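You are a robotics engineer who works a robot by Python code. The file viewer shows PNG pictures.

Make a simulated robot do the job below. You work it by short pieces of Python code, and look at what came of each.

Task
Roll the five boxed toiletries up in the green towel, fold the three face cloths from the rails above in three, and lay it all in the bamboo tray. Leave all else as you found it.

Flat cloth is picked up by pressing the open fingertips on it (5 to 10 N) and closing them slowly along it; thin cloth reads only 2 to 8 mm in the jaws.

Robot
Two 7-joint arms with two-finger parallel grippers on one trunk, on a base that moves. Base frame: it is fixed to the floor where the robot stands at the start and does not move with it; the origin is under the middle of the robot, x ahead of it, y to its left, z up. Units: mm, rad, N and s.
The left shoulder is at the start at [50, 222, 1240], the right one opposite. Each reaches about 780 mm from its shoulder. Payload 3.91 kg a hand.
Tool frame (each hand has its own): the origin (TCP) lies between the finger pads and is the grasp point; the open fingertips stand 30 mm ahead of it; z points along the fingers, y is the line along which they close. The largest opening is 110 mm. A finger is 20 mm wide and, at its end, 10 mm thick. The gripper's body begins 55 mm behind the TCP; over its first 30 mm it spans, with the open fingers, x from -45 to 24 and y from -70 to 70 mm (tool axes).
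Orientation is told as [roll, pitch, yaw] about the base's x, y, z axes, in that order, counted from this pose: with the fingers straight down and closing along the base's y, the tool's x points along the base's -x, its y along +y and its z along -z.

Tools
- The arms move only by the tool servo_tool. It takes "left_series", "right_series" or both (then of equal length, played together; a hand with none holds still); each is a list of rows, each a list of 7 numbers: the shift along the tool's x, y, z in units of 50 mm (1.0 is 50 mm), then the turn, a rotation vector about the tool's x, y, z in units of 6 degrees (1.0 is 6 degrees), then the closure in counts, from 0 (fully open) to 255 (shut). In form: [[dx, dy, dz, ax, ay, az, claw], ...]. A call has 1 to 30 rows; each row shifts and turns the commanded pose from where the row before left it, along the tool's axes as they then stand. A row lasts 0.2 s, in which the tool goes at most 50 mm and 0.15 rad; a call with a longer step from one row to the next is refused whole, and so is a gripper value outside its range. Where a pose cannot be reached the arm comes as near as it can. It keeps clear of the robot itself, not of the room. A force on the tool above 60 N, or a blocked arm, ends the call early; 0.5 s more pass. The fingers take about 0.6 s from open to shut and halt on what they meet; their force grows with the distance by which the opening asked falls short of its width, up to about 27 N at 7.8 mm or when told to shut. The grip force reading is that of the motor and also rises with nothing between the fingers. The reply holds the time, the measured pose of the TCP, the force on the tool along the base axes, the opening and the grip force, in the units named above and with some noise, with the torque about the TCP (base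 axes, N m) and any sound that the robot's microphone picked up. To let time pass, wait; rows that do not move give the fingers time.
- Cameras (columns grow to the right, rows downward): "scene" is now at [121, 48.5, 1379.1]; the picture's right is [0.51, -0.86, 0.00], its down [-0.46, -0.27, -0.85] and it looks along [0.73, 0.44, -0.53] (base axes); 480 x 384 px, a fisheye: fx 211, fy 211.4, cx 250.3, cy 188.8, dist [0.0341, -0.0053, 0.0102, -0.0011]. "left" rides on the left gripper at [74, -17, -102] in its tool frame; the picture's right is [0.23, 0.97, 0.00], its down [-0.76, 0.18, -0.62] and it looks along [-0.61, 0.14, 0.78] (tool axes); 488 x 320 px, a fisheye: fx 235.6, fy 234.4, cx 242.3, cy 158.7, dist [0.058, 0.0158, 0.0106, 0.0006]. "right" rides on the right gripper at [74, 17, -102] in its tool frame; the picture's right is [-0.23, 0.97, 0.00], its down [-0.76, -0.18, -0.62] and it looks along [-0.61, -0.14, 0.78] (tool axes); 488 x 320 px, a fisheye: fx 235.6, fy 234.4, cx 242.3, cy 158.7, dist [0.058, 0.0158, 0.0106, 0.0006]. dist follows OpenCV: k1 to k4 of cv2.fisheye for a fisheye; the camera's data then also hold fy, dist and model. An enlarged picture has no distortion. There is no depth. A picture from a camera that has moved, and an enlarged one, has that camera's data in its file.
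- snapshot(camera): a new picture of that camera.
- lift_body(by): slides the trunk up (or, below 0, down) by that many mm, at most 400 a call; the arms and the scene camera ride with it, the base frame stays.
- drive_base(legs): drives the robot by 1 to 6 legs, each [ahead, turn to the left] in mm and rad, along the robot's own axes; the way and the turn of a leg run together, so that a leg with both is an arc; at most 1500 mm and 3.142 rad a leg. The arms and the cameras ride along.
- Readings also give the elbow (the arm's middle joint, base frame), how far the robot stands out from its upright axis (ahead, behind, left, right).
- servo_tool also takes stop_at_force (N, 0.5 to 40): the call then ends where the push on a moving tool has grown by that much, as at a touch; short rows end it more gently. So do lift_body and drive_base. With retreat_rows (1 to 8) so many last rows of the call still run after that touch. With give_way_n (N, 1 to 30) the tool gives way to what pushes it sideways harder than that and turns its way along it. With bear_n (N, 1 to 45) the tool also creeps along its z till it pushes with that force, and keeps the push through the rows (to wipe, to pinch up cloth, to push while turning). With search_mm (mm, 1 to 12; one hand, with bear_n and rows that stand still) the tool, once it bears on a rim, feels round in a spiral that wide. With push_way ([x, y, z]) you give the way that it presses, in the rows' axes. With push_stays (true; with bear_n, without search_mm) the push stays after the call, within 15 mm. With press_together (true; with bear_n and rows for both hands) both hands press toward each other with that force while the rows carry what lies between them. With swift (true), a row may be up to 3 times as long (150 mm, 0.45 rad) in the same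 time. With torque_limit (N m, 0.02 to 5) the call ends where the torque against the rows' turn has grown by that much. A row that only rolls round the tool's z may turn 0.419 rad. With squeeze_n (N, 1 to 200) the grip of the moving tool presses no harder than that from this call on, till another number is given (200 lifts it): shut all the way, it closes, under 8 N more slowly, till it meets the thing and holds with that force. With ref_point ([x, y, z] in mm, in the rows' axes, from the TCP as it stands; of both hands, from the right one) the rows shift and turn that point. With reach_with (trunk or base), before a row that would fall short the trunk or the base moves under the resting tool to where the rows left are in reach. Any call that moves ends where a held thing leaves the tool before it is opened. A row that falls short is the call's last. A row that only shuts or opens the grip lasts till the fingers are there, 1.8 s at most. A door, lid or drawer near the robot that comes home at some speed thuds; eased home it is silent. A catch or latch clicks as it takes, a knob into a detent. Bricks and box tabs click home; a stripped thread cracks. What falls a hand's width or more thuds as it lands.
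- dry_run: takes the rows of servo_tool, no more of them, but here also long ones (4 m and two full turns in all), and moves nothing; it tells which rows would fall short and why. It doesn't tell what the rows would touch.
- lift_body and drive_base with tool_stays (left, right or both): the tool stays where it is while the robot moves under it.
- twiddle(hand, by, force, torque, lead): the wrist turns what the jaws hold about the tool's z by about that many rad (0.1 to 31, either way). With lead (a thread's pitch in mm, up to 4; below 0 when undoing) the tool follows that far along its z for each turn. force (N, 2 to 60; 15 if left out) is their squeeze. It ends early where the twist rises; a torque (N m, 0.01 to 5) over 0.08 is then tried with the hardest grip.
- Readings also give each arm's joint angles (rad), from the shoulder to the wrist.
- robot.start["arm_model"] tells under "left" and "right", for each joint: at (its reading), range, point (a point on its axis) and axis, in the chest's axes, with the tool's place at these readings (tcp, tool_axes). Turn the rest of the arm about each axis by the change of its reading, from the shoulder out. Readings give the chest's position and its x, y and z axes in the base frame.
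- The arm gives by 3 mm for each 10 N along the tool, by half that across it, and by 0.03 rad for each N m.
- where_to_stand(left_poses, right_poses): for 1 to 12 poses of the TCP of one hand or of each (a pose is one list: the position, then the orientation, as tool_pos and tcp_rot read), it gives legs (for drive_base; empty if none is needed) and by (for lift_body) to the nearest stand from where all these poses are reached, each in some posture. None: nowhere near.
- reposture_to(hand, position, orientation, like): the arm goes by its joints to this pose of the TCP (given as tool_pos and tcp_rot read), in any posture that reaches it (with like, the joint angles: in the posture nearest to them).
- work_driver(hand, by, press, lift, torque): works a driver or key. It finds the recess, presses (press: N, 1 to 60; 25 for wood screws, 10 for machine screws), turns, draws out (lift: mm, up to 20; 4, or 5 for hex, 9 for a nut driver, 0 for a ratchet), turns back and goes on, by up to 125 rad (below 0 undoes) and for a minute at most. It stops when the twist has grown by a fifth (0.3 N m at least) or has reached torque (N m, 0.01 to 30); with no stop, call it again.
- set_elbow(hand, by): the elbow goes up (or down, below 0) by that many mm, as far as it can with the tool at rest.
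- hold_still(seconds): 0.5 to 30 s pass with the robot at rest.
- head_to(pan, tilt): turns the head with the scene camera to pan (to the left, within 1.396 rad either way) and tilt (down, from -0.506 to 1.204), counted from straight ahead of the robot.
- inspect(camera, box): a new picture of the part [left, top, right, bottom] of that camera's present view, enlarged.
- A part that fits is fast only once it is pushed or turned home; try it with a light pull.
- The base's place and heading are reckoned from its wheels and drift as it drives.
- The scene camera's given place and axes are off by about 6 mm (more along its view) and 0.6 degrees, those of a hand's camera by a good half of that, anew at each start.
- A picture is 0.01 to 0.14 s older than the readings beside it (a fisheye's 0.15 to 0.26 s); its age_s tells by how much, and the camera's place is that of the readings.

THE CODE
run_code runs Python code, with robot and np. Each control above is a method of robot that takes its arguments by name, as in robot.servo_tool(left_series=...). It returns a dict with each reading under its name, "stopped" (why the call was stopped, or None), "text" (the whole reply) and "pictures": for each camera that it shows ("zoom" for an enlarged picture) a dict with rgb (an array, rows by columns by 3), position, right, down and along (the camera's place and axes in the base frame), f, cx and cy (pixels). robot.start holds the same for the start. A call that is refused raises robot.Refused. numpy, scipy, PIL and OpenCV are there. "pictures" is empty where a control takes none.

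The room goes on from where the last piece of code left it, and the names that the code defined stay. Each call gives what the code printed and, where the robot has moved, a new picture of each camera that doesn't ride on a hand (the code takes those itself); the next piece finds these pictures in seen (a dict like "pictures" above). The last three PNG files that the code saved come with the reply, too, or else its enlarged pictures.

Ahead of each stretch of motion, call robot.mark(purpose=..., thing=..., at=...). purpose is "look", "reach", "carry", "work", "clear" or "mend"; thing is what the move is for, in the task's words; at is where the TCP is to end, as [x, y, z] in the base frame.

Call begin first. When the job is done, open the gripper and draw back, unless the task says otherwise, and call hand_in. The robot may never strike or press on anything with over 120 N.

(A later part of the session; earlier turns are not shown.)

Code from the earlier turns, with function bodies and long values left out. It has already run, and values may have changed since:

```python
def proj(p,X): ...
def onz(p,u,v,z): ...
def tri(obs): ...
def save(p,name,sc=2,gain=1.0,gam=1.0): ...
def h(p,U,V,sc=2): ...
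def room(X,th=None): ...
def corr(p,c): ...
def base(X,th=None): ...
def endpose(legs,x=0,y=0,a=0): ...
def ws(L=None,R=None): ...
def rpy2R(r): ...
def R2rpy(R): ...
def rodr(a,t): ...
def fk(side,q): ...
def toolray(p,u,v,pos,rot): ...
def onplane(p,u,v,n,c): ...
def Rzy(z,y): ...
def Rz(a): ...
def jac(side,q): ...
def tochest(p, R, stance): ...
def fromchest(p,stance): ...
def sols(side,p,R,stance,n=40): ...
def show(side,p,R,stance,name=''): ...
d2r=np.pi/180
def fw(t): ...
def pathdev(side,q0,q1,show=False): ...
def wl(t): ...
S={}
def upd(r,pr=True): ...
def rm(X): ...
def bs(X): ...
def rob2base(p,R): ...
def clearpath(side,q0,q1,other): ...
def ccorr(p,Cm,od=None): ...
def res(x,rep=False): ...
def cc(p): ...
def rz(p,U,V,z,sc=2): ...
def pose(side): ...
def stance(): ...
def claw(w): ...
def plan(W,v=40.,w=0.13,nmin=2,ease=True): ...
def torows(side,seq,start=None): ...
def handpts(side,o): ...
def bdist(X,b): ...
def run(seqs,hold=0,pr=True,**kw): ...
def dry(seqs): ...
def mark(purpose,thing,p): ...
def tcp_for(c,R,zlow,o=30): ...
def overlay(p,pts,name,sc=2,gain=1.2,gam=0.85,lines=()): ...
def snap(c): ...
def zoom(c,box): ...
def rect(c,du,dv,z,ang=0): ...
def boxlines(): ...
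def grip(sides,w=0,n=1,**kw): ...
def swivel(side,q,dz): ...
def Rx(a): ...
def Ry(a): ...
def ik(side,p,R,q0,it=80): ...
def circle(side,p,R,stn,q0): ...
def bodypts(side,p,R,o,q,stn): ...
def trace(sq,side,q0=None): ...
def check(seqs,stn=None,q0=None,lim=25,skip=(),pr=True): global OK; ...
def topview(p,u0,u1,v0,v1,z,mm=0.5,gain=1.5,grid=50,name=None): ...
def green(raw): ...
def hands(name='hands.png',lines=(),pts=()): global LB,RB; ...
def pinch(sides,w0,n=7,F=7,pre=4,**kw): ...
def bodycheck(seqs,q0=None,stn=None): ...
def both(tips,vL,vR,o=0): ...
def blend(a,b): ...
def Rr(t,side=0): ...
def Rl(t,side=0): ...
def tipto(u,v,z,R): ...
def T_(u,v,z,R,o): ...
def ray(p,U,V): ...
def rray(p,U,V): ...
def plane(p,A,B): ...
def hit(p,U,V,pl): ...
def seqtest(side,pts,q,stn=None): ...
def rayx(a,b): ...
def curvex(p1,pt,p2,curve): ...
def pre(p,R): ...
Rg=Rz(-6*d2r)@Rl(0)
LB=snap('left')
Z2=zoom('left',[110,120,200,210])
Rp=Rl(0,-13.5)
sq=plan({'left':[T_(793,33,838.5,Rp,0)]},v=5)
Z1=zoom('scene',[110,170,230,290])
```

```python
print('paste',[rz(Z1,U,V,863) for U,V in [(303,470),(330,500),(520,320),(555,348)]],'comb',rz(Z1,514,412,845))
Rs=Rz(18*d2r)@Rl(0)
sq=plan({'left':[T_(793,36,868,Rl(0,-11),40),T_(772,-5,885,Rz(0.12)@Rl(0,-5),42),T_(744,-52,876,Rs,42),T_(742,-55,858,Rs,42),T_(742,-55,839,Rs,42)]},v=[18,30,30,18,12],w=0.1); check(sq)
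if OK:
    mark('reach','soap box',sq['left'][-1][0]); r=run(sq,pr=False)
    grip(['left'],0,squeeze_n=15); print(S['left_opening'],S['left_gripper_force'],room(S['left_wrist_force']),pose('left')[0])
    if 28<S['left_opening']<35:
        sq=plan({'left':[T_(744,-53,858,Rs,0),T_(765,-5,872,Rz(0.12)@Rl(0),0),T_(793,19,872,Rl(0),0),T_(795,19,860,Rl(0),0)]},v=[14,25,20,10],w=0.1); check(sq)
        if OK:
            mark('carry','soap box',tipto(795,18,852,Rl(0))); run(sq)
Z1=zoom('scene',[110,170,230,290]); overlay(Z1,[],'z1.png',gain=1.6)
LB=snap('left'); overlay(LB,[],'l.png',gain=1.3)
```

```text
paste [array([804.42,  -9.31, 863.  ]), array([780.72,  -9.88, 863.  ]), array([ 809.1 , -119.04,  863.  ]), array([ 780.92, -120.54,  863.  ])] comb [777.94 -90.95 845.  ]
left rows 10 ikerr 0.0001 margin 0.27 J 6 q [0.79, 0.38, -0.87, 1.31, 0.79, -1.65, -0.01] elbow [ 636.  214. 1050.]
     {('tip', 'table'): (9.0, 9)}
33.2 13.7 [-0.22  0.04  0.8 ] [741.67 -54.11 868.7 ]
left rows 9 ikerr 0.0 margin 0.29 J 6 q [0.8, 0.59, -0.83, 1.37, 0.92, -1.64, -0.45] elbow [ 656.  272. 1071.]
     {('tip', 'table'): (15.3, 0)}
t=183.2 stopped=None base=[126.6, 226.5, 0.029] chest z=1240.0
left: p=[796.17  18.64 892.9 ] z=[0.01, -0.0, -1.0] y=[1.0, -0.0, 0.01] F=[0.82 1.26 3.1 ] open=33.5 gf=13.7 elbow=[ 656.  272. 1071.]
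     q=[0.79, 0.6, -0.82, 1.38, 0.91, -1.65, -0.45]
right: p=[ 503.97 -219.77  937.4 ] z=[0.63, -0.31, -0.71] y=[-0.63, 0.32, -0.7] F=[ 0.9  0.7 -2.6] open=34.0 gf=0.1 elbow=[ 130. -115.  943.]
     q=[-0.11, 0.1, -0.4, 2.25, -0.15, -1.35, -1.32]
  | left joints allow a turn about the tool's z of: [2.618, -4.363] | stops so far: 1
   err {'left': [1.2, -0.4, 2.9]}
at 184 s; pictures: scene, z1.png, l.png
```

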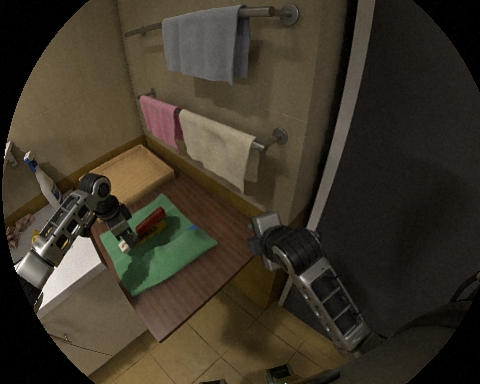

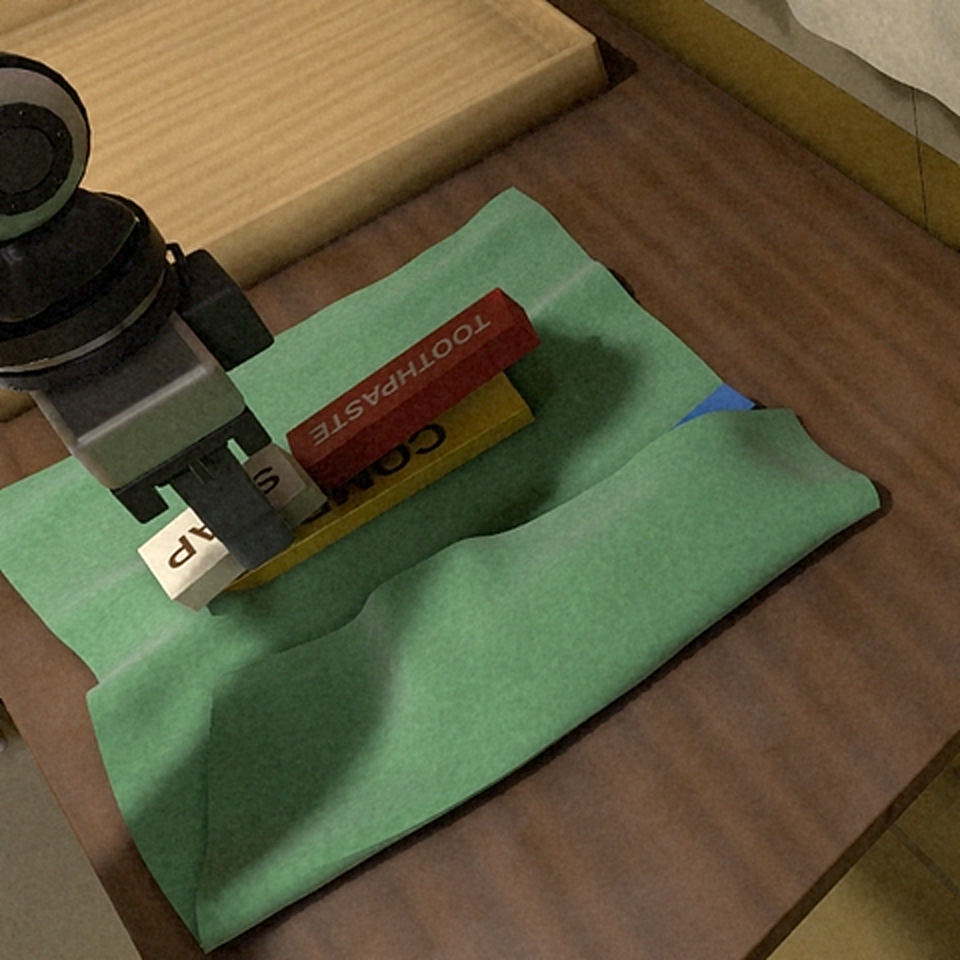

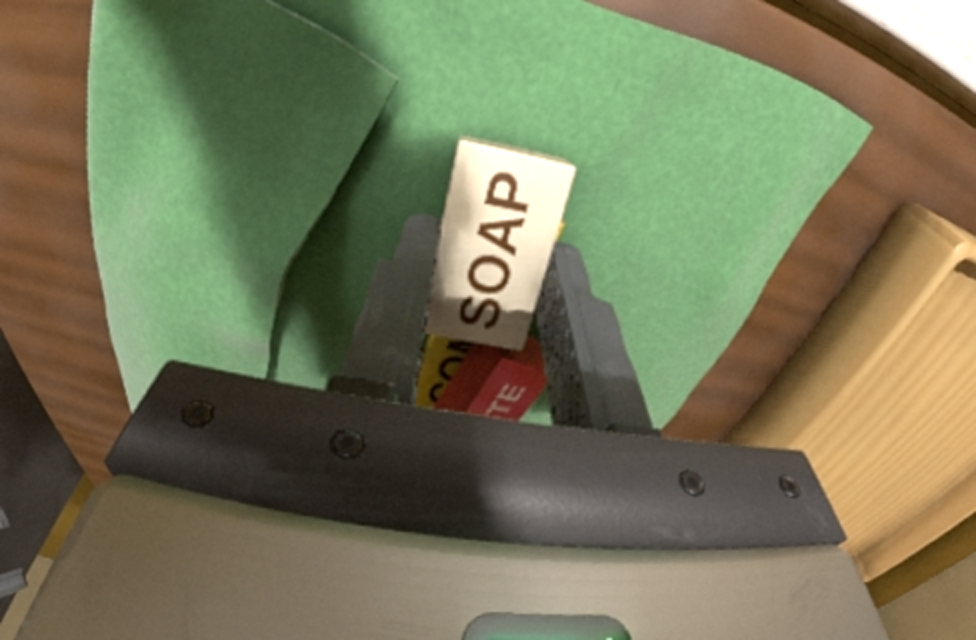

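```python
Z3=zoom('scene',[120,200,185,255]); overlay(Z3,[],'z3.png',gain=2.0)
Z2=zoom('left',[190,110,300,220]); overlay(Z2,[],'z2.png',gain=1.6)
print(pose('left')[0],room(S['left_wrist_force']))
```

```text
[796.17  18.64 892.9 ] [0.82 1.26 3.1 ]
at 184 s; pictures: z3.png, z2.png
```

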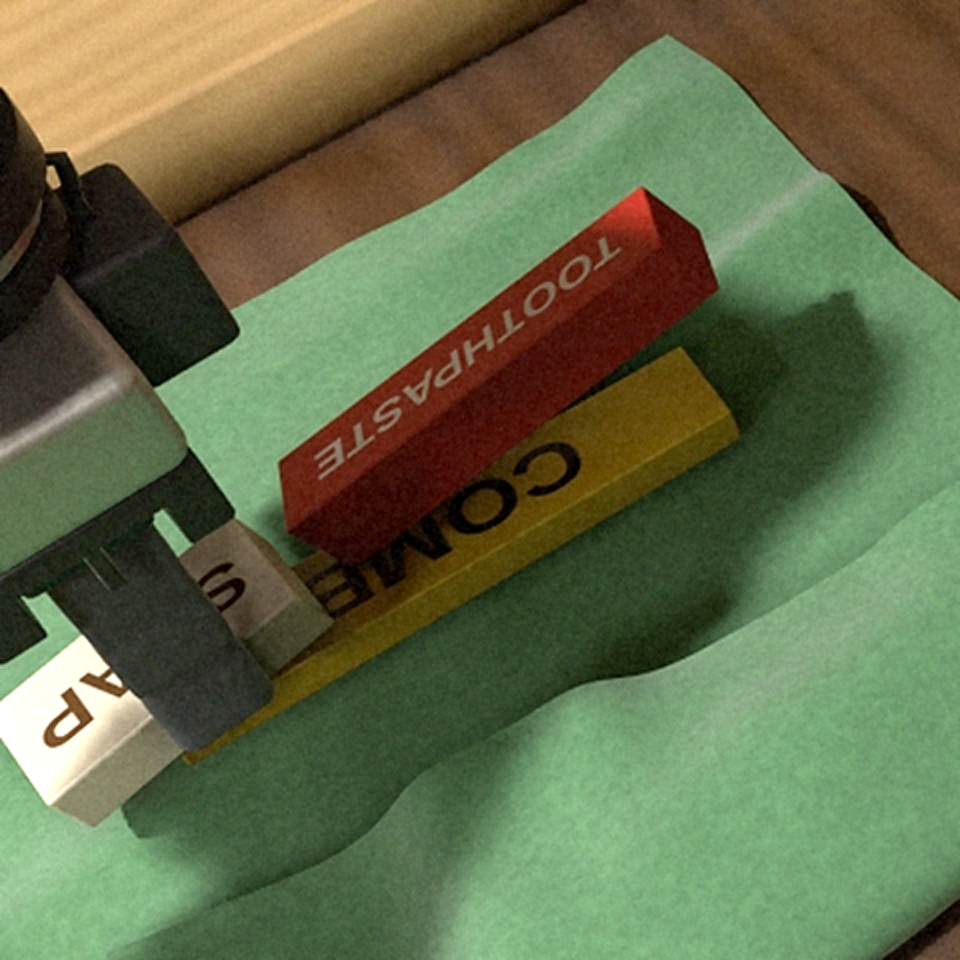

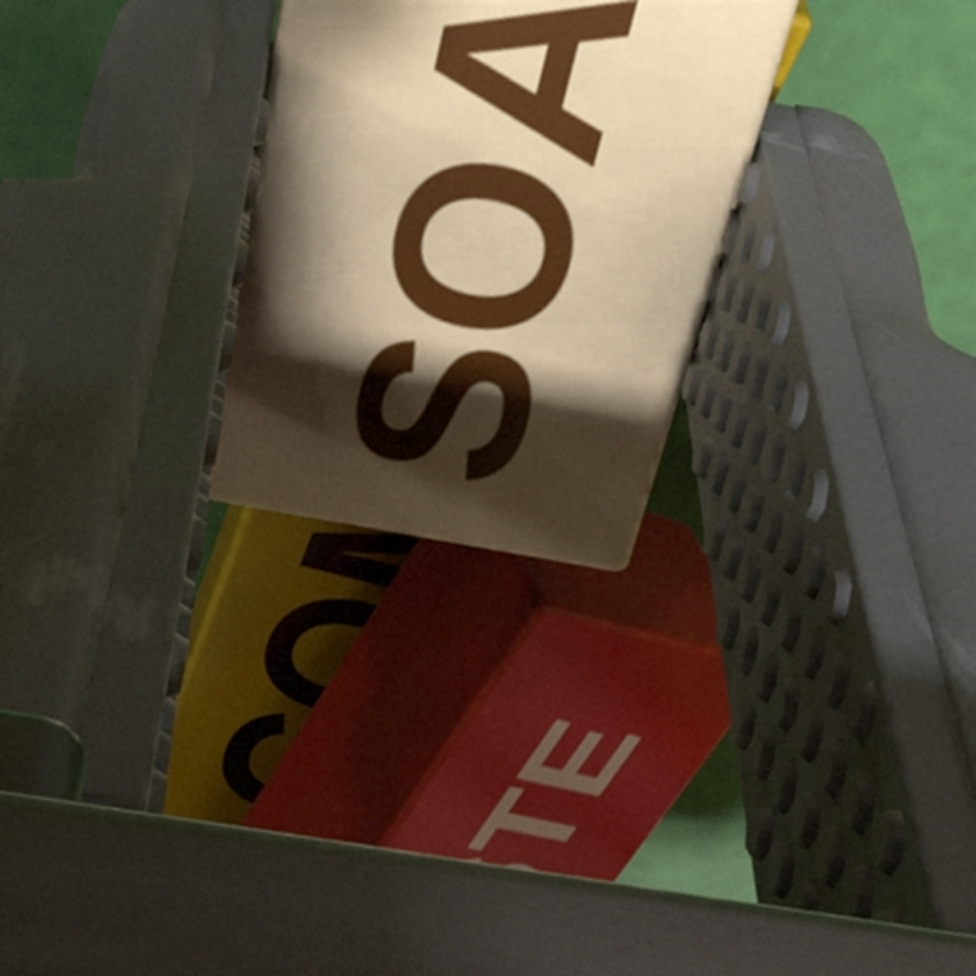

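```python
print('soap near top right',rayx(rray(Z3,298,590),rray(Z2,210,496)))
print('soap far top right',rayx(rray(Z3,238,520),rray(Z2,628,568)))
print('soap near top left',rayx(rray(Z3,50,806),rray(LB,459,141)))
print('paste near top left',rayx(rray(Z3,288,530),rray(Z2,540,607)),'far top left',rayx(rray(Z3,279,464),rray(Z2,725,652)))
print('paste right',[rz(Z3,U,V,z) for U,V,z in [(643,187,855),(700,232,864),(719,289,848)]])
print('comb',[rz(Z3,U,V,845) for U,V in [(681,347),(733,412),(186,757)]],rz(Z2,805,5,845))
print(pose('left'))
```

```text
soap near top right (array([780.  ,  -6.47, 876.24]), np.float64(0.3674758503415395))
soap far top right (array([812.13,  -6.72, 874.87]), np.float64(2.406073753876743))
soap near top left (array([778.39,  54.09, 864.48]), np.float64(1.438433429646945))
paste near top left (array([806.32, -14.29, 870.77]), np.float64(5.607526837235872)) far top left (array([825.5 , -20.48, 868.84]), np.float64(0.3195143980951237))
paste right [array([ 855.19, -132.69,  855.  ]), array([ 819.3 , -131.37,  864.  ]), array([ 812.79, -128.1 ,  848.  ])]
comb [array([ 805.45, -110.97,  845.  ]), array([ 775.84, -108.13,  845.  ]), array([784.45,  30.52, 845.  ])] [819.73  27.64 845.  ]
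(array([796.17,  18.64, 892.9 ]), array([[ 0.  ,  1.  ,  0.01],
       [ 1.  , -0.  , -0.  ],
       [-0.  ,  0.01, -1.  ]]))
at 184 s; pictures: none, as the robot has not moved
```

```python
Za=zoom('scene',[120,200,185,255])
upd(robot.hold_still(seconds=1.0),False)
Zb=zoom('scene',[120,200,185,255]); overlay(Zb,[],'z3.png',gain=2.0)
Z2=zoom('left',[170,40,340,210]); overlay(Z2,[],'z2.png',gain=1.3)
print(S['time'],pose('left')[0],room(S['left_wrist_force']),S['left_opening'])
```

```text
184.5 [795.07  18.34 890.5 ] [ 0.52 -0.14  1.3 ] 33.2
at 185 s; pictures: scene, z3.png, z2.png
```

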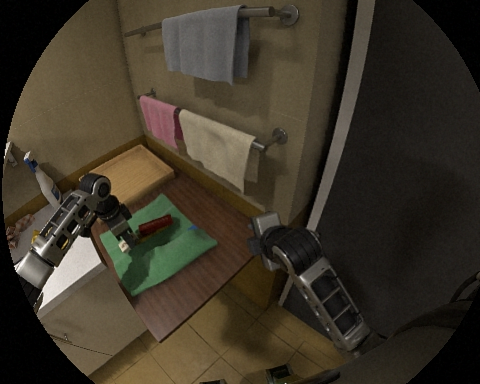

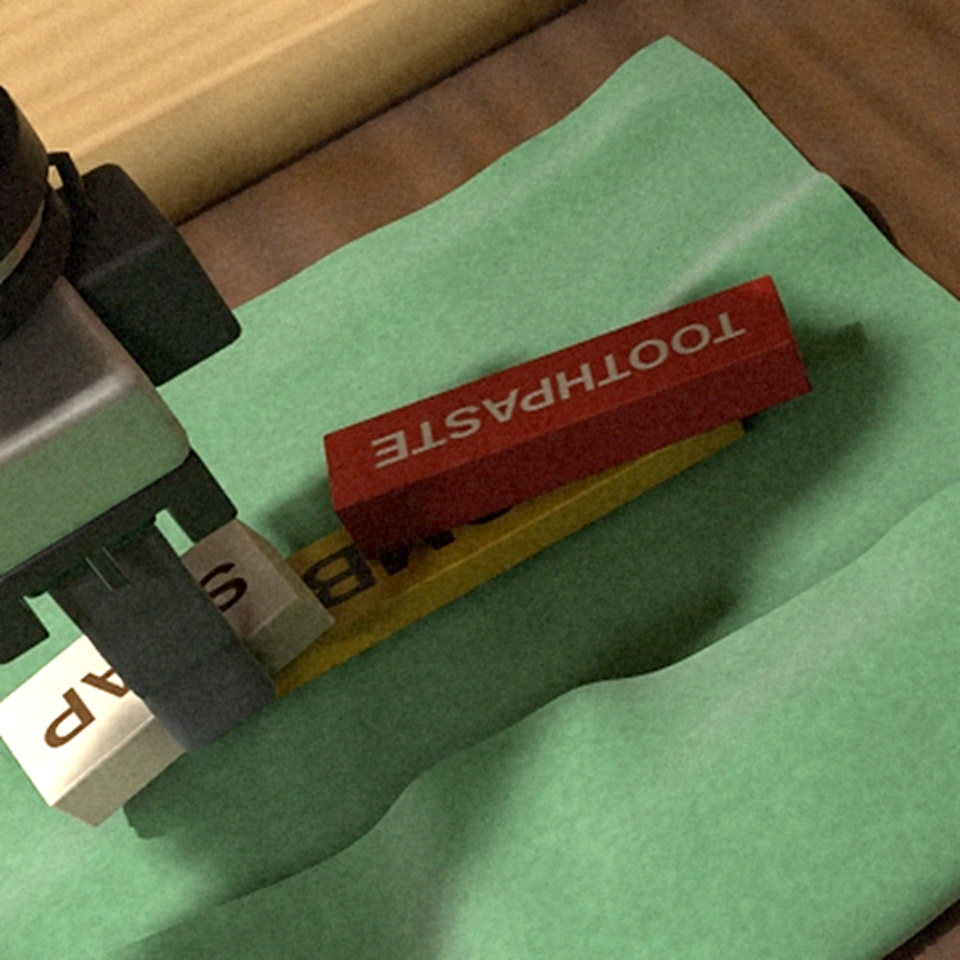

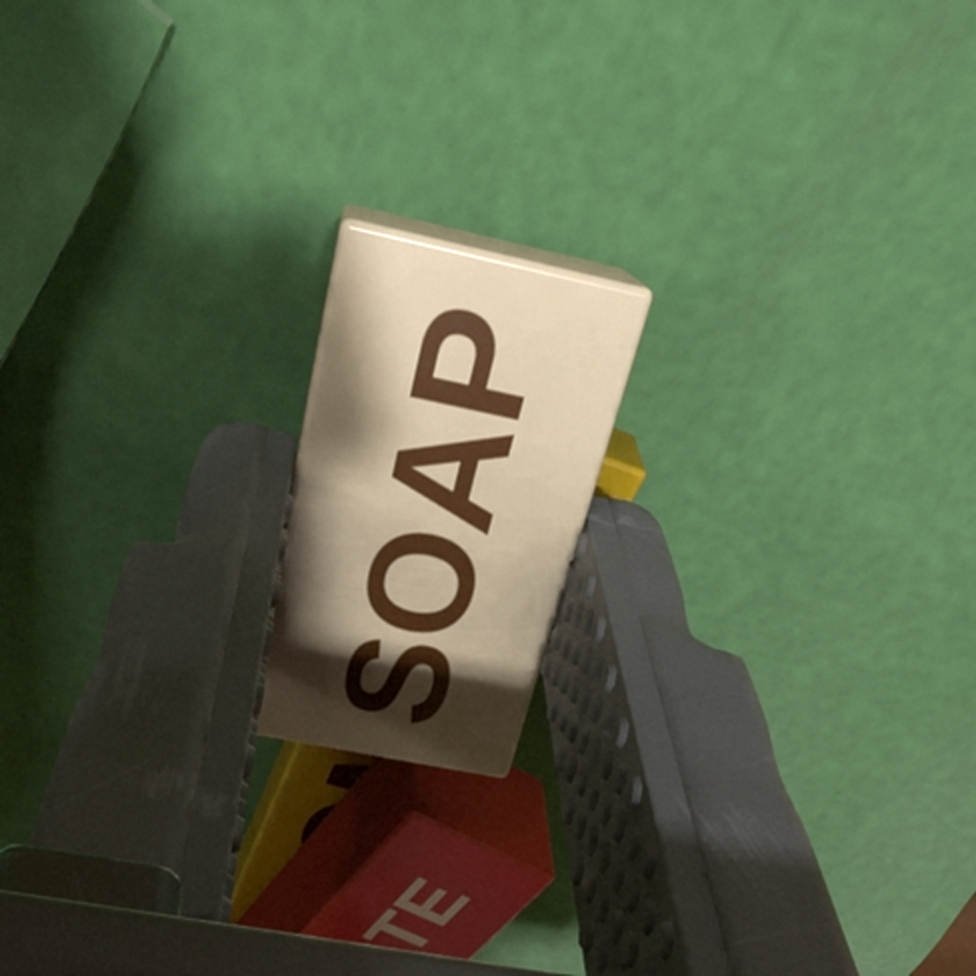

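```python
print('paste',[rz(Zb,U,V,863) for U,V in [(326,437),(335,506),(771,277),(792,340)]])
print('paste L',[rz(Z2,U,V,863) for U,V in [(412,813),(552,876)]])
print('tri',rayx(rray(Zb,335,506),rray(Z2,412,813)),rayx(rray(Zb,326,437),rray(Z2,552,876)))
print('comb',[rz(Zb,U,V,845) for U,V in [(740,420),(276,678),(290,555)]],rz(Z2,645,470,845),rz(Z2,290,750,845))
print('soap',rayx(rray(Zb,298,590),rray(Z2,257,735)),rayx(rray(Zb,50,806),rray(Z2,345,222)))
```

```text
paste [array([830.42, -32.38, 863.  ]), array([808.64, -24.02, 863.  ]), array([ 791.87, -135.4 ,  863.  ]), array([ 769.1 , -126.93,  863.  ])]
paste L [array([804.96, -28.92, 863.  ]), array([829.07, -37.28, 863.  ])]
tri (array([803.67, -23.7 , 868.36]), np.float64(0.31618570842729227)) (array([826.78, -32.26, 867.36]), np.float64(1.1741094503757579))
comb [array([ 772.2 , -107.91,  845.  ]), array([789.02,   7.21, 845.  ]), array([820.28, -11.07, 845.  ])] [825.31  23.7  845.  ] [786.6  -36.52 845.  ]
soap (array([779.81,  -6.62, 876.75]), np.float64(0.8569141104877618)) (array([778.77,  53.82, 864.32]), np.float64(2.064708526874576))
at 185 s; pictures: none, as the robot has not moved
```

```python
Rp=Rz(-7*d2r)@Rl(0,10)
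sq=plan({'left':[T_(804,13,858,Rp,0),T_(805.5,12.5,851,Rp,0)]},v=[6,4],w=0.07); check(sq)
if OK:
    mark('carry','soap box',sq['left'][-1][0]); run(sq,hold=1,pr=False); print(room(S['left_wrist_force']),pose('left')[0]-sq['left'][-1][0])
    grip(['left'],44)
    sq=plan({'left':[T_(805,11,878,Rp,46),T_(770,0,900,Rl(0),50),T_(715,-25,905,Rl(0,-10),56)]},v=[15,30,30],w=0.1); check(sq)
    if OK:
        mark('reach','toothbrush box under the towel flap',tipto(692,-80,838,Rl(0))); run(sq)
Z1=zoom('scene',[110,170,230,290]); overlay(Z1,[],'z1.png',gain=1.6)
LB=snap('left'); overlay(LB,[],'l.png',gain=1.3)
```

```text
left rows 7 ikerr 0.0001 margin 0.28 J 6 q [0.9, 0.47, -0.95, 1.16, 0.83, -1.71, -0.58] elbow [ 661.  227. 1081.]
     {('tip', 'table'): (19.3, 6)}
[-0.   2.5  1.3] [-0.37  0.57 -0.34]
left rows 8 ikerr 0.0 margin 0.23 J 6 q [0.69, 0.6, -0.75, 1.74, 0.93, -1.68, -0.2] elbow [ 642.  284. 1054.]
     {}
t=188.9 stopped=None base=[126.6, 226.5, 0.029] chest z=1240.7
left: p=[714.73 -19.68 935.3 ] z=[0.0, -0.18, -0.98] y=[1.0, 0.0, 0.0] F=[0.4 1.2 0.2] open=56.2 gf=0.0 elbow=[ 644.  286. 1057.]
     q=[0.7, 0.61, -0.77, 1.75, 0.94, -1.67, -0.19]
right: p=[ 504.21 -219.95  937.4 ] z=[0.63, -0.31, -0.71] y=[-0.63, 0.32, -0.7] F=[ 0.56  1.08 -3.  ] open=34.0 gf=0.0 elbow=[ 130. -115.  944.]
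     q=[-0.11, 0.1, -0.4, 2.24, -0.15, -1.35, -1.32]
  | left joints allow a turn about the tool's z of: [2.967, -3.665] | stops so far: 1
   err {'left': [-0.3, 0.1, 0.8]}
at 189 s; pictures: scene, z1.png, l.png
```

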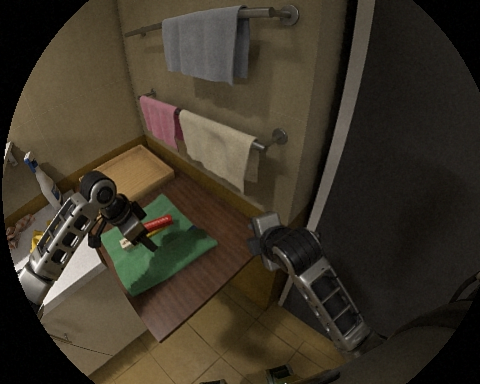

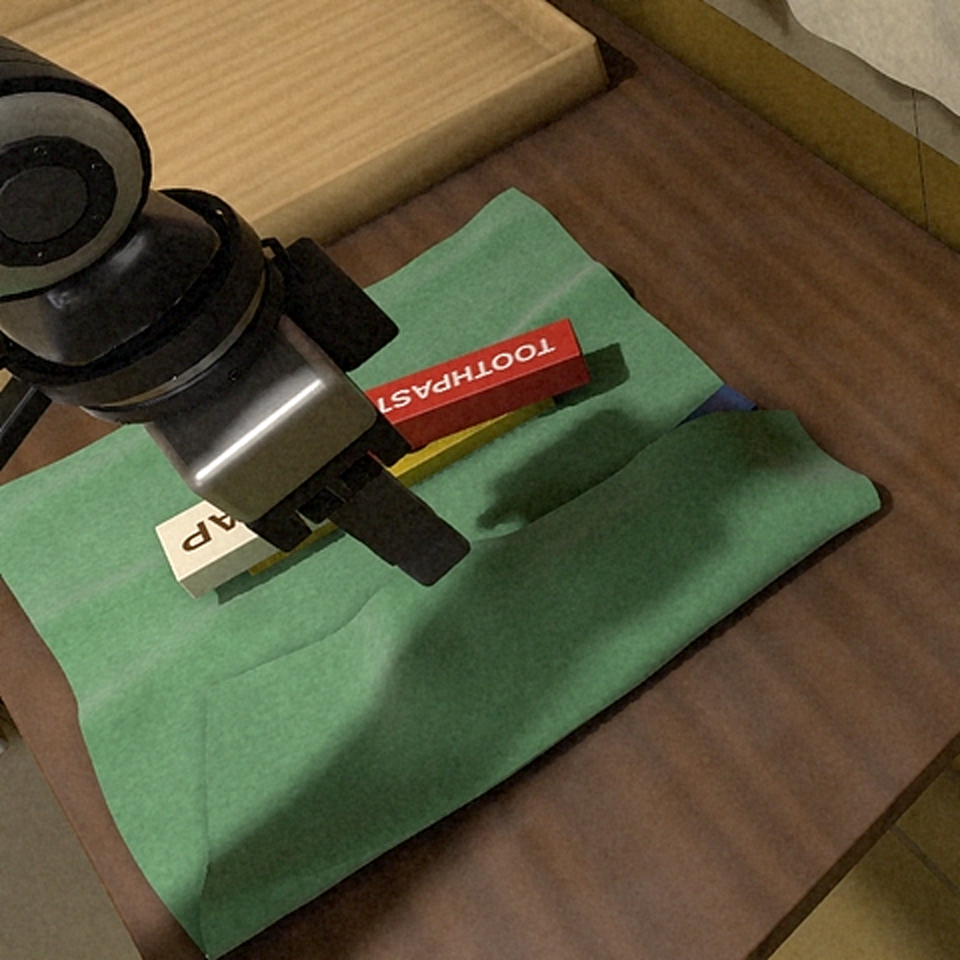

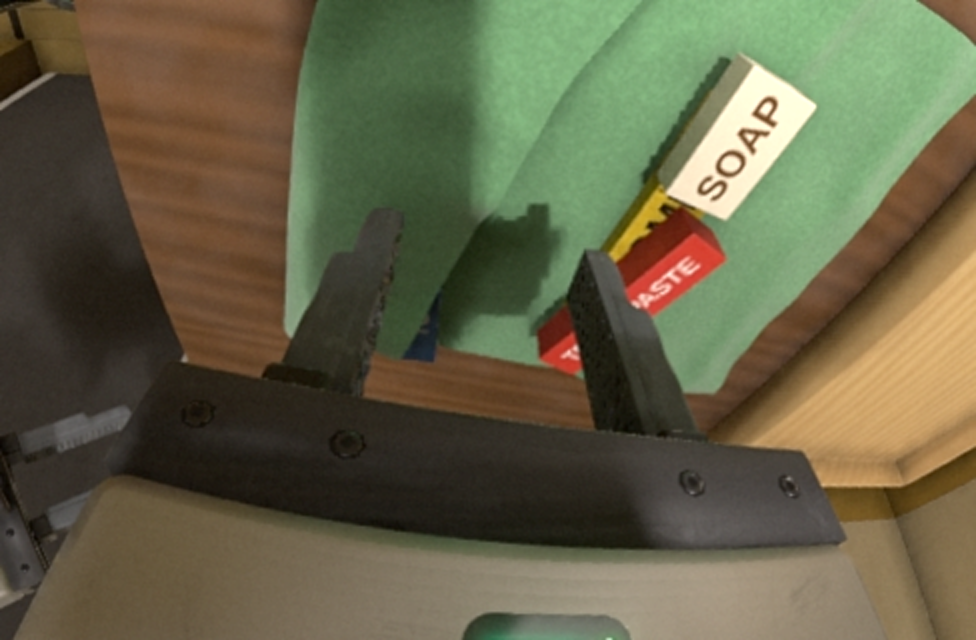

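```python
Rb=Rl(-35)
sq=plan({'left':[T_(732,-42,884,Rb,28)]},v=20,w=0.13); check(sq)
if OK:
    mark('reach','green towel, near flap',tipto(708,-42,862,Rb)); run(sq)
LB=snap('left'); overlay(LB,[],'l.png',gain=1.3)
Z2=zoom('left',[170,60,330,220]); overlay(Z2,[],'z2.png',gain=2.0,gam=0.7)
Z3=zoom('scene',[135,205,215,275]); overlay(Z3,[],'z3.png',gain=2.0)
```

```text
left rows 7 ikerr 0.0001 margin 0.11 J 6 q [1.02, 0.26, -0.79, 0.67, 1.25, -1.89, -0.67] elbow [ 657.  161. 1101.]
     {}
t=190.5 stopped=None base=[126.6, 226.5, 0.029] chest z=1240.7
left: p=[748.94 -42.56 907.6 ] z=[-0.58, 0.0, -0.82] y=[0.82, 0.0, -0.58] F=[-1.88  2.16  1.6 ] open=28.1 gf=0.1 elbow=[ 656.  161. 1101.]
     q=[1.02, 0.26, -0.78, 0.67, 1.24, -1.89, -0.67]
right: p=[ 504.27 -219.87  937.4 ] z=[0.63, -0.31, -0.71] y=[-0.63, 0.32, -0.7] F=[ 0.94  1.42 -3.1 ] open=34.0 gf=0.1 elbow=[ 130. -115.  944.]
     q=[-0.11, 0.1, -0.41, 2.24, -0.15, -1.35, -1.32]
  | left joints allow a turn about the tool's z of: [2.269, -3.665] | stops so far: 1
   err {'left': [-0.3, -0.6, -1.0]}
at 191 s; pictures: scene, l.png, z2.png, z3.png
```

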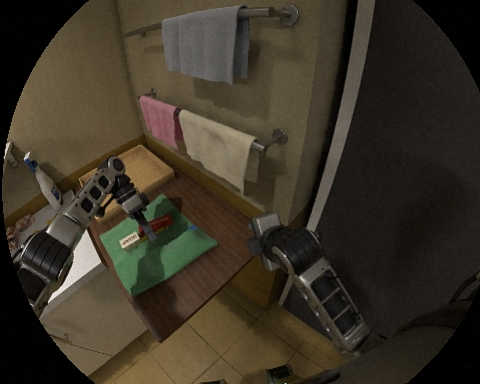

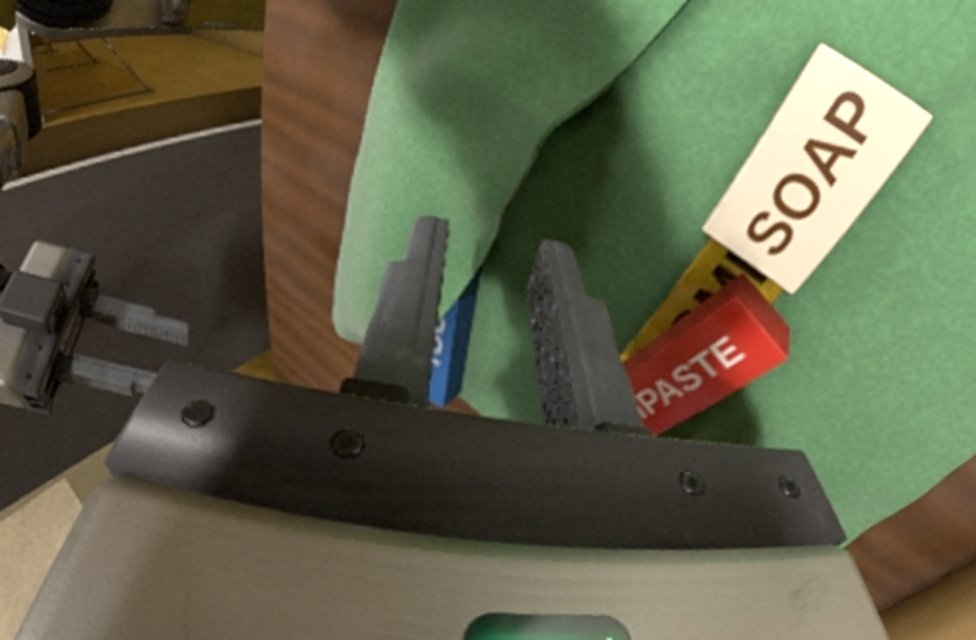

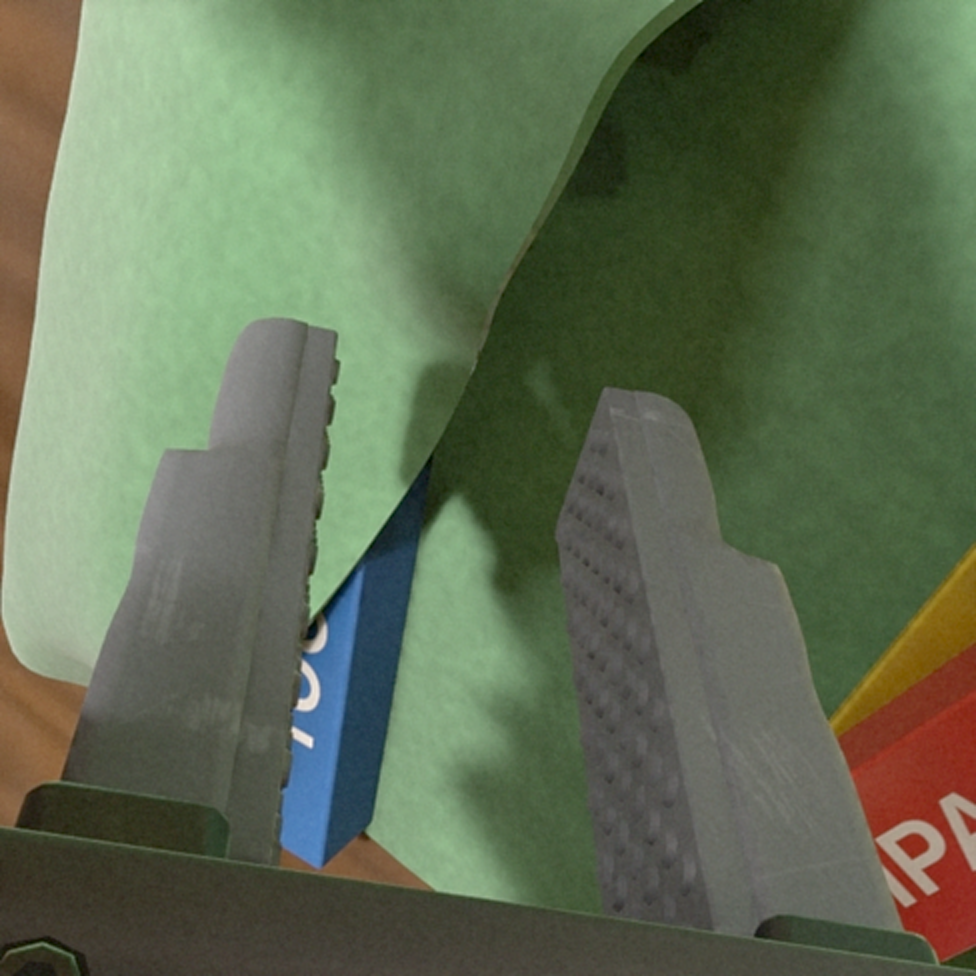

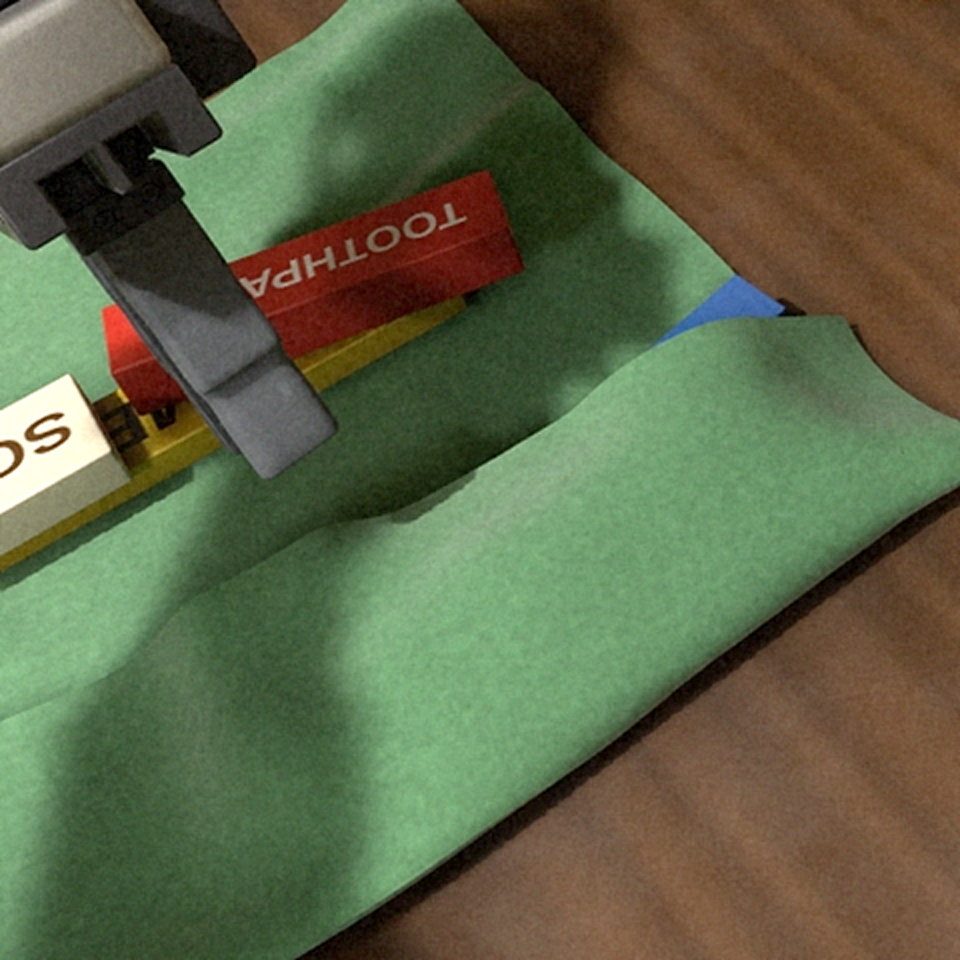

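```python
cv=[(0,718),(90,682),(130,655),(185,602),(260,565),(335,523),(400,513),(480,468),(560,418),(660,342),(720,318)]
for pt in [(690,8),(620,70),(575,160),(520,260),(485,345),(455,410),(430,460),(360,562)]: print(pt,curvex(Z2,pt,Z3,cv))
print('brush',rayx(rray(Z2,322,866),rray(Z3,738,275)),[rz(Z2,U,V,833) for U,V in [(372,825),(432,480)]])
```

```text
(690, 8) (array([732.29,  -0.09, 853.6 ]), np.float64(0.13844417840562376))
(620, 70) (array([728.15,  -7.94, 857.47]), np.float64(0.24508548749437642))
(575, 160) (array([725.7 , -19.22, 856.96]), np.float64(0.16003354072668172))
(520, 260) (array([722.51, -33.63, 857.32]), np.float64(0.24906772669546212))
(485, 345) (array([718.51, -49.04, 852.44]), np.float64(0.06347111346361067))
(455, 410) (array([715.29, -61.83, 849.79]), np.float64(0.30718587363347716))
(430, 460) (array([713.38, -71.85, 849.66]), np.float64(0.01439278164989613))
(360, 562) (array([707.84, -92.71, 853.37]), np.float64(0.42128049043177385))
brush (array([ 712.84, -166.52,  849.04]), np.float64(0.859762890745701)) [array([ 713.15, -167.63,  833.  ]), array([705.95, -86.56, 833.  ])]
at 191 s; pictures: none, as the robot has not moved
```

```python
sq=plan({'left':[T_(724,-32,876,Rb,36),T_(711,-31,857.5,Rb,36)]},v=[8,9]); check(sq); ok1=OK
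if ok1:
    run(sq,pr=False); print(room(S['left_wrist_force']))
    grip(['left'],0,squeeze_n=200); print(S['left_opening'],S['left_gripper_force'],room(S['left_wrist_force']))
    mark('work','green towel, opening the near flap',tipto(548,-2,842,Rl(10)))
    sq=plan({'left':[T_(700,-28,888,Rl(-28),0),T_(675,-24,915,Rl(-15),0)]},v=[16,20],w=0.13); check(sq)
    if OK: run(sq)
LB=snap('left'); overlay(LB,[],'l.png',gain=1.3)
Z1=zoom('scene',[110,180,230,300]); overlay(Z1,[],'z1.png',gain=1.6)
```

```text
left rows 6 ikerr 0.0001 margin 0.11 J 6 q [0.91, 0.31, -0.77, 0.82, 1.25, -1.87, -0.62] elbow [ 648.  184. 1075.]
     {('tip', 'table'): (11.4, 5)}
[0.06 2.58 0.8 ]
2.4 26.9 [0.36 2.48 0.5 ]
left rows 6 ikerr 0.0001 margin 0.1 J 6 q [0.79, 0.48, -0.78, 1.58, 1.13, -1.91, -0.17] elbow [ 648.  244. 1060.]
     {}
at 193 s; pictures: scene, l.png, z1.png
```

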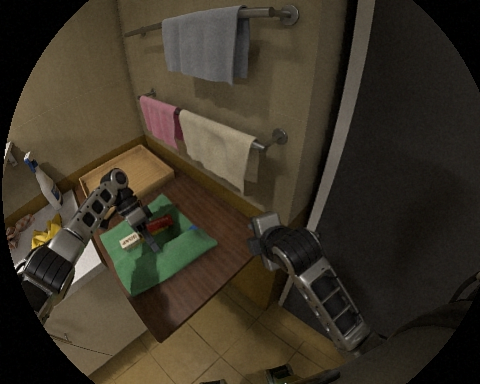

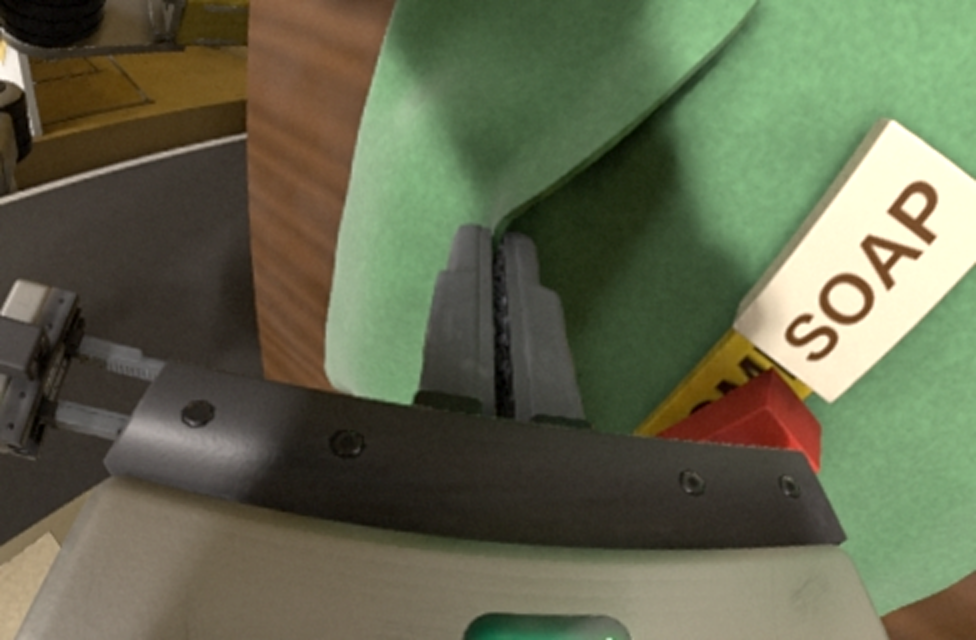

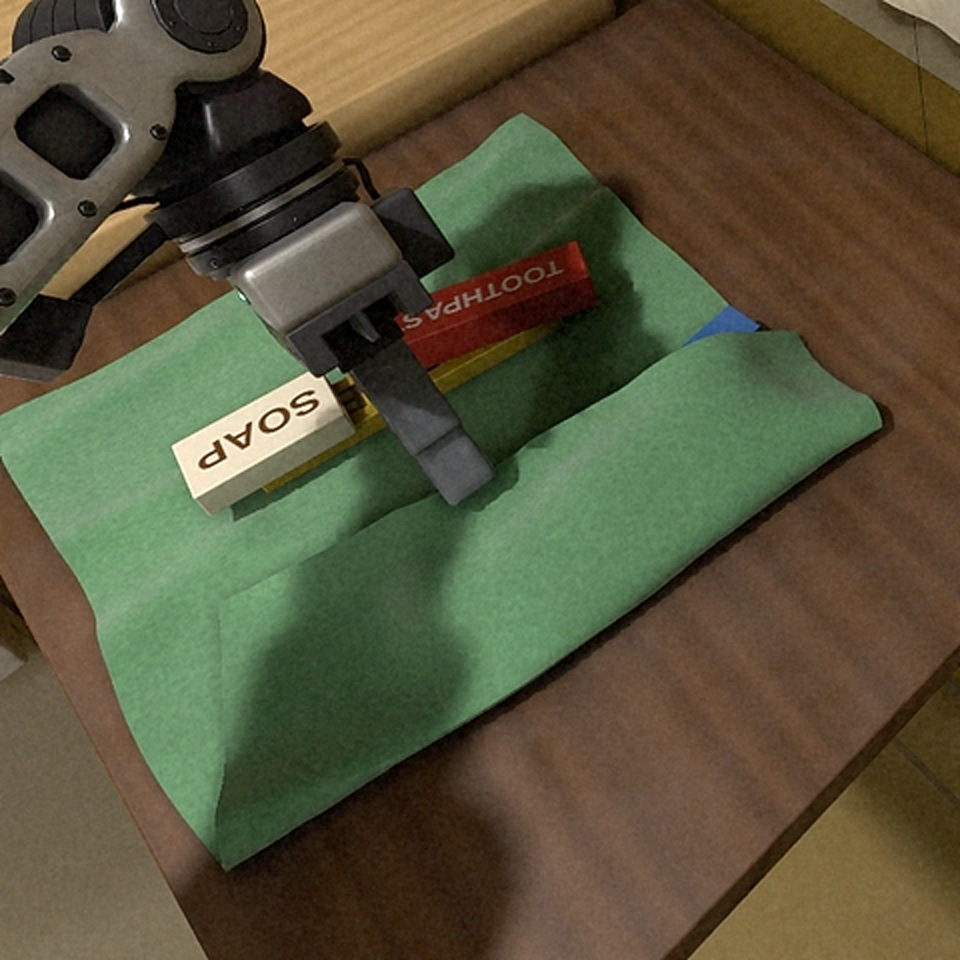

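```python
sq=plan({'left':[T_(698,-29,888,Rl(-24,-8),0),T_(668,-24,915,Rl(-10,-14),0),T_(628,-17,920,Rl(4,-18),0),T_(585,-9,897,Rl(14,-16),0),T_(557,-4,865,Rl(18,-12),0),T_(549,-2,846,Rl(18,-8),0)]},v=[20,30,35,35,30,15],w=0.14); check(sq); bodycheck(sq)
if OK: run(sq)
LB=snap('left'); overlay(LB,[],'l.png',gain=1.3)
Z1=zoom('scene',[100,190,250,340]); overlay(Z1,[],'z1.png',gain=1.6)
```

```text
left rows 12 ikerr 0.0001 margin 0.15 J 6 q [0.39, 0.49, -1.17, 2.19, 0.21, -1.81, 0.3] elbow [571. 294. 992.]
     {('tip', 'table'): (11.5, 11)}
  torso left {}
t=195.7 stopped=None base=[126.6, 226.5, 0.029] chest z=1240.7
left: p=[539.84   1.39 873.8 ] z=[0.31, -0.13, -0.94] y=[0.95, 0.05, 0.31] F=[ 0.26 -0.82  0.9 ] open=2.4 gf=27.7 elbow=[569. 294. 990.]
     q=[0.37, 0.48, -1.15, 2.19, 0.2, -1.81, 0.29]
right: p=[ 504.25 -219.73  937.5 ] z=[0.63, -0.31, -0.71] y=[-0.63, 0.32, -0.7] F=[ 0.68  0.74 -2.9 ] open=34.0 gf=0.0 elbow=[ 130. -115.  944.]
     q=[-0.11, 0.1, -0.4, 2.24, -0.15, -1.35, -1.32]
  | left joints allow a turn about the tool's z of: [4.538, -1.745] | stops so far: 1
   err {'left': [0.1, -0.6, -0.5]}
at 196 s; pictures: scene, l.png, z1.png
```

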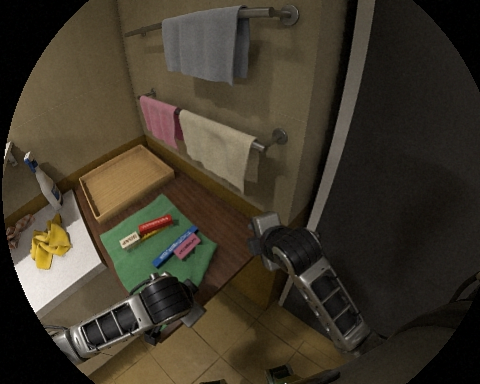

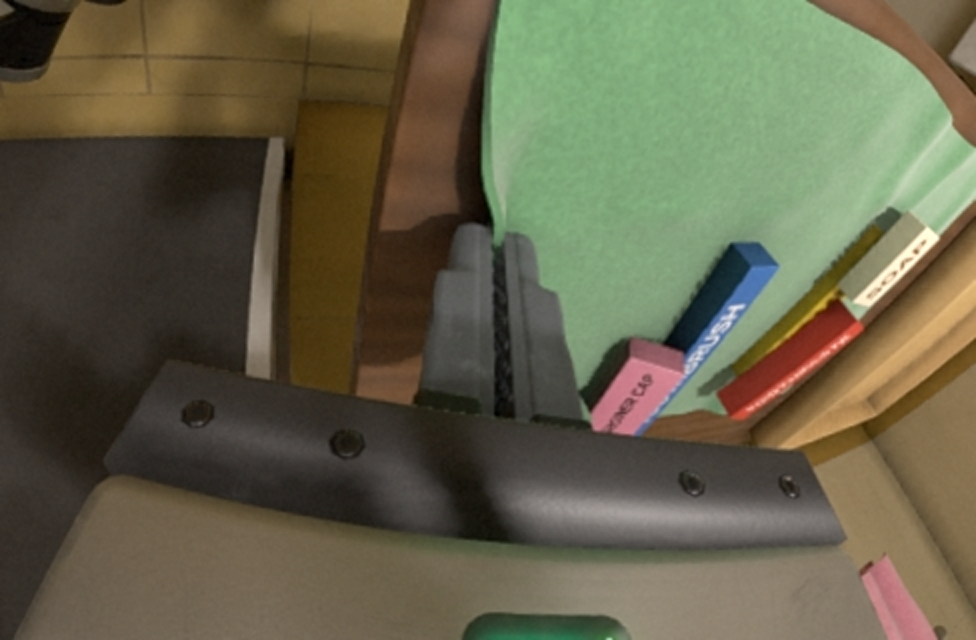

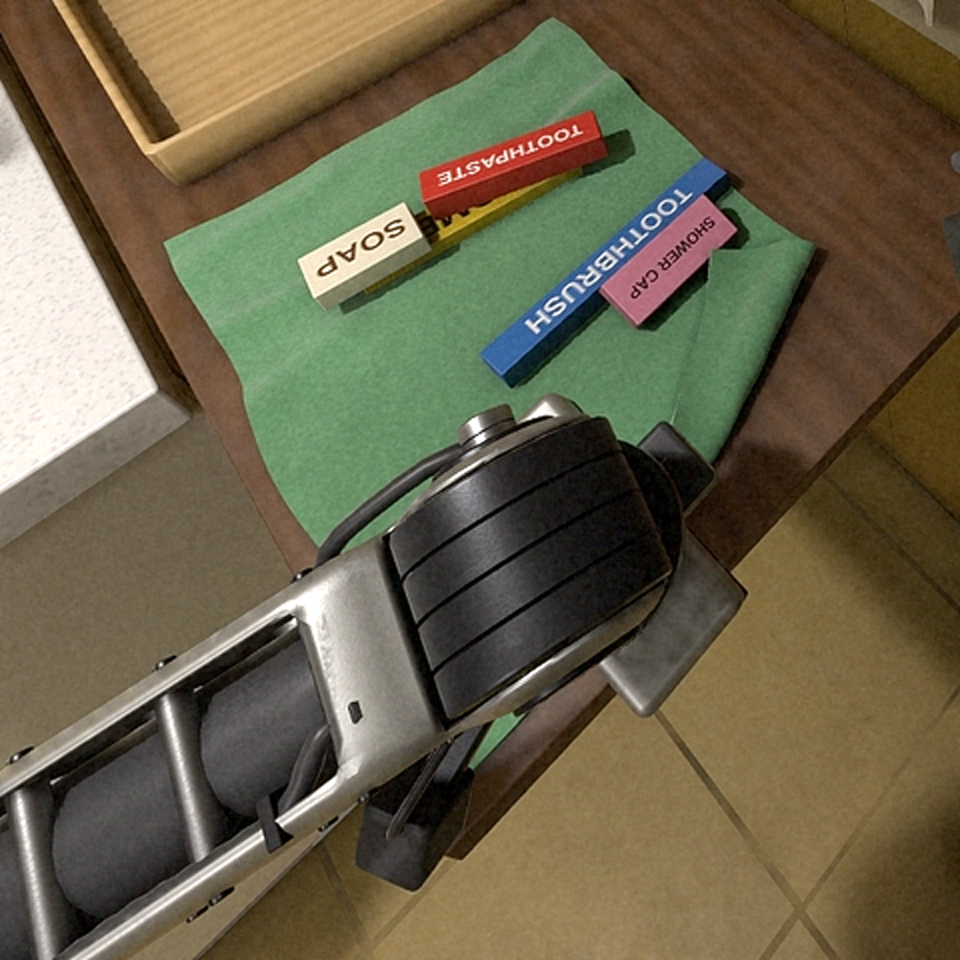

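```python
Z3=zoom('scene',[165,210,235,280]); overlay(Z3,[],'z3.png',gain=1.8)
topview(Z1,500,950,-220,160,836,name='top.png')
print('brush',[rz(Z1,U,V,849) for U,V in [(481,355),(503,377),(705,158),(728,175)]])
print('cap',[rz(Z1,U,V,850) for U,V in [(601,289),(636,321),(703,196),(738,230)]])
print('soap',[rz(Z1,U,V,860) for U,V in [(299,260),(316,296),(405,203),(420,235)]],'paste',[rz(Z1,U,V,863) for U,V in [(420,172),(424,198),(592,112),(602,138)]])
```

```text
brush [array([696.76,   3.35, 849.  ]), array([675.62,   1.78, 849.  ]), array([ 712.57, -166.08,  849.  ]), array([ 689.75, -167.42,  849.  ])]
cap [array([680.48, -64.42, 850.  ]), array([647.4 , -66.14, 850.  ]), array([ 688.12, -145.79,  850.  ]), array([ 650.82, -144.37,  850.  ])]
soap [array([826.63,  45.04, 860.  ]), array([794.56,  48.31, 860.  ]), array([818.76, -15.59, 860.  ]), array([788.92, -10.72, 860.  ])] paste [array([831.94, -32.91, 863.  ]), array([810.5 , -25.03, 863.  ]), array([ 792.22, -134.46,  863.  ]), array([ 767.46, -126.11,  863.  ])]
at 196 s; pictures: z3.png, top.png
```

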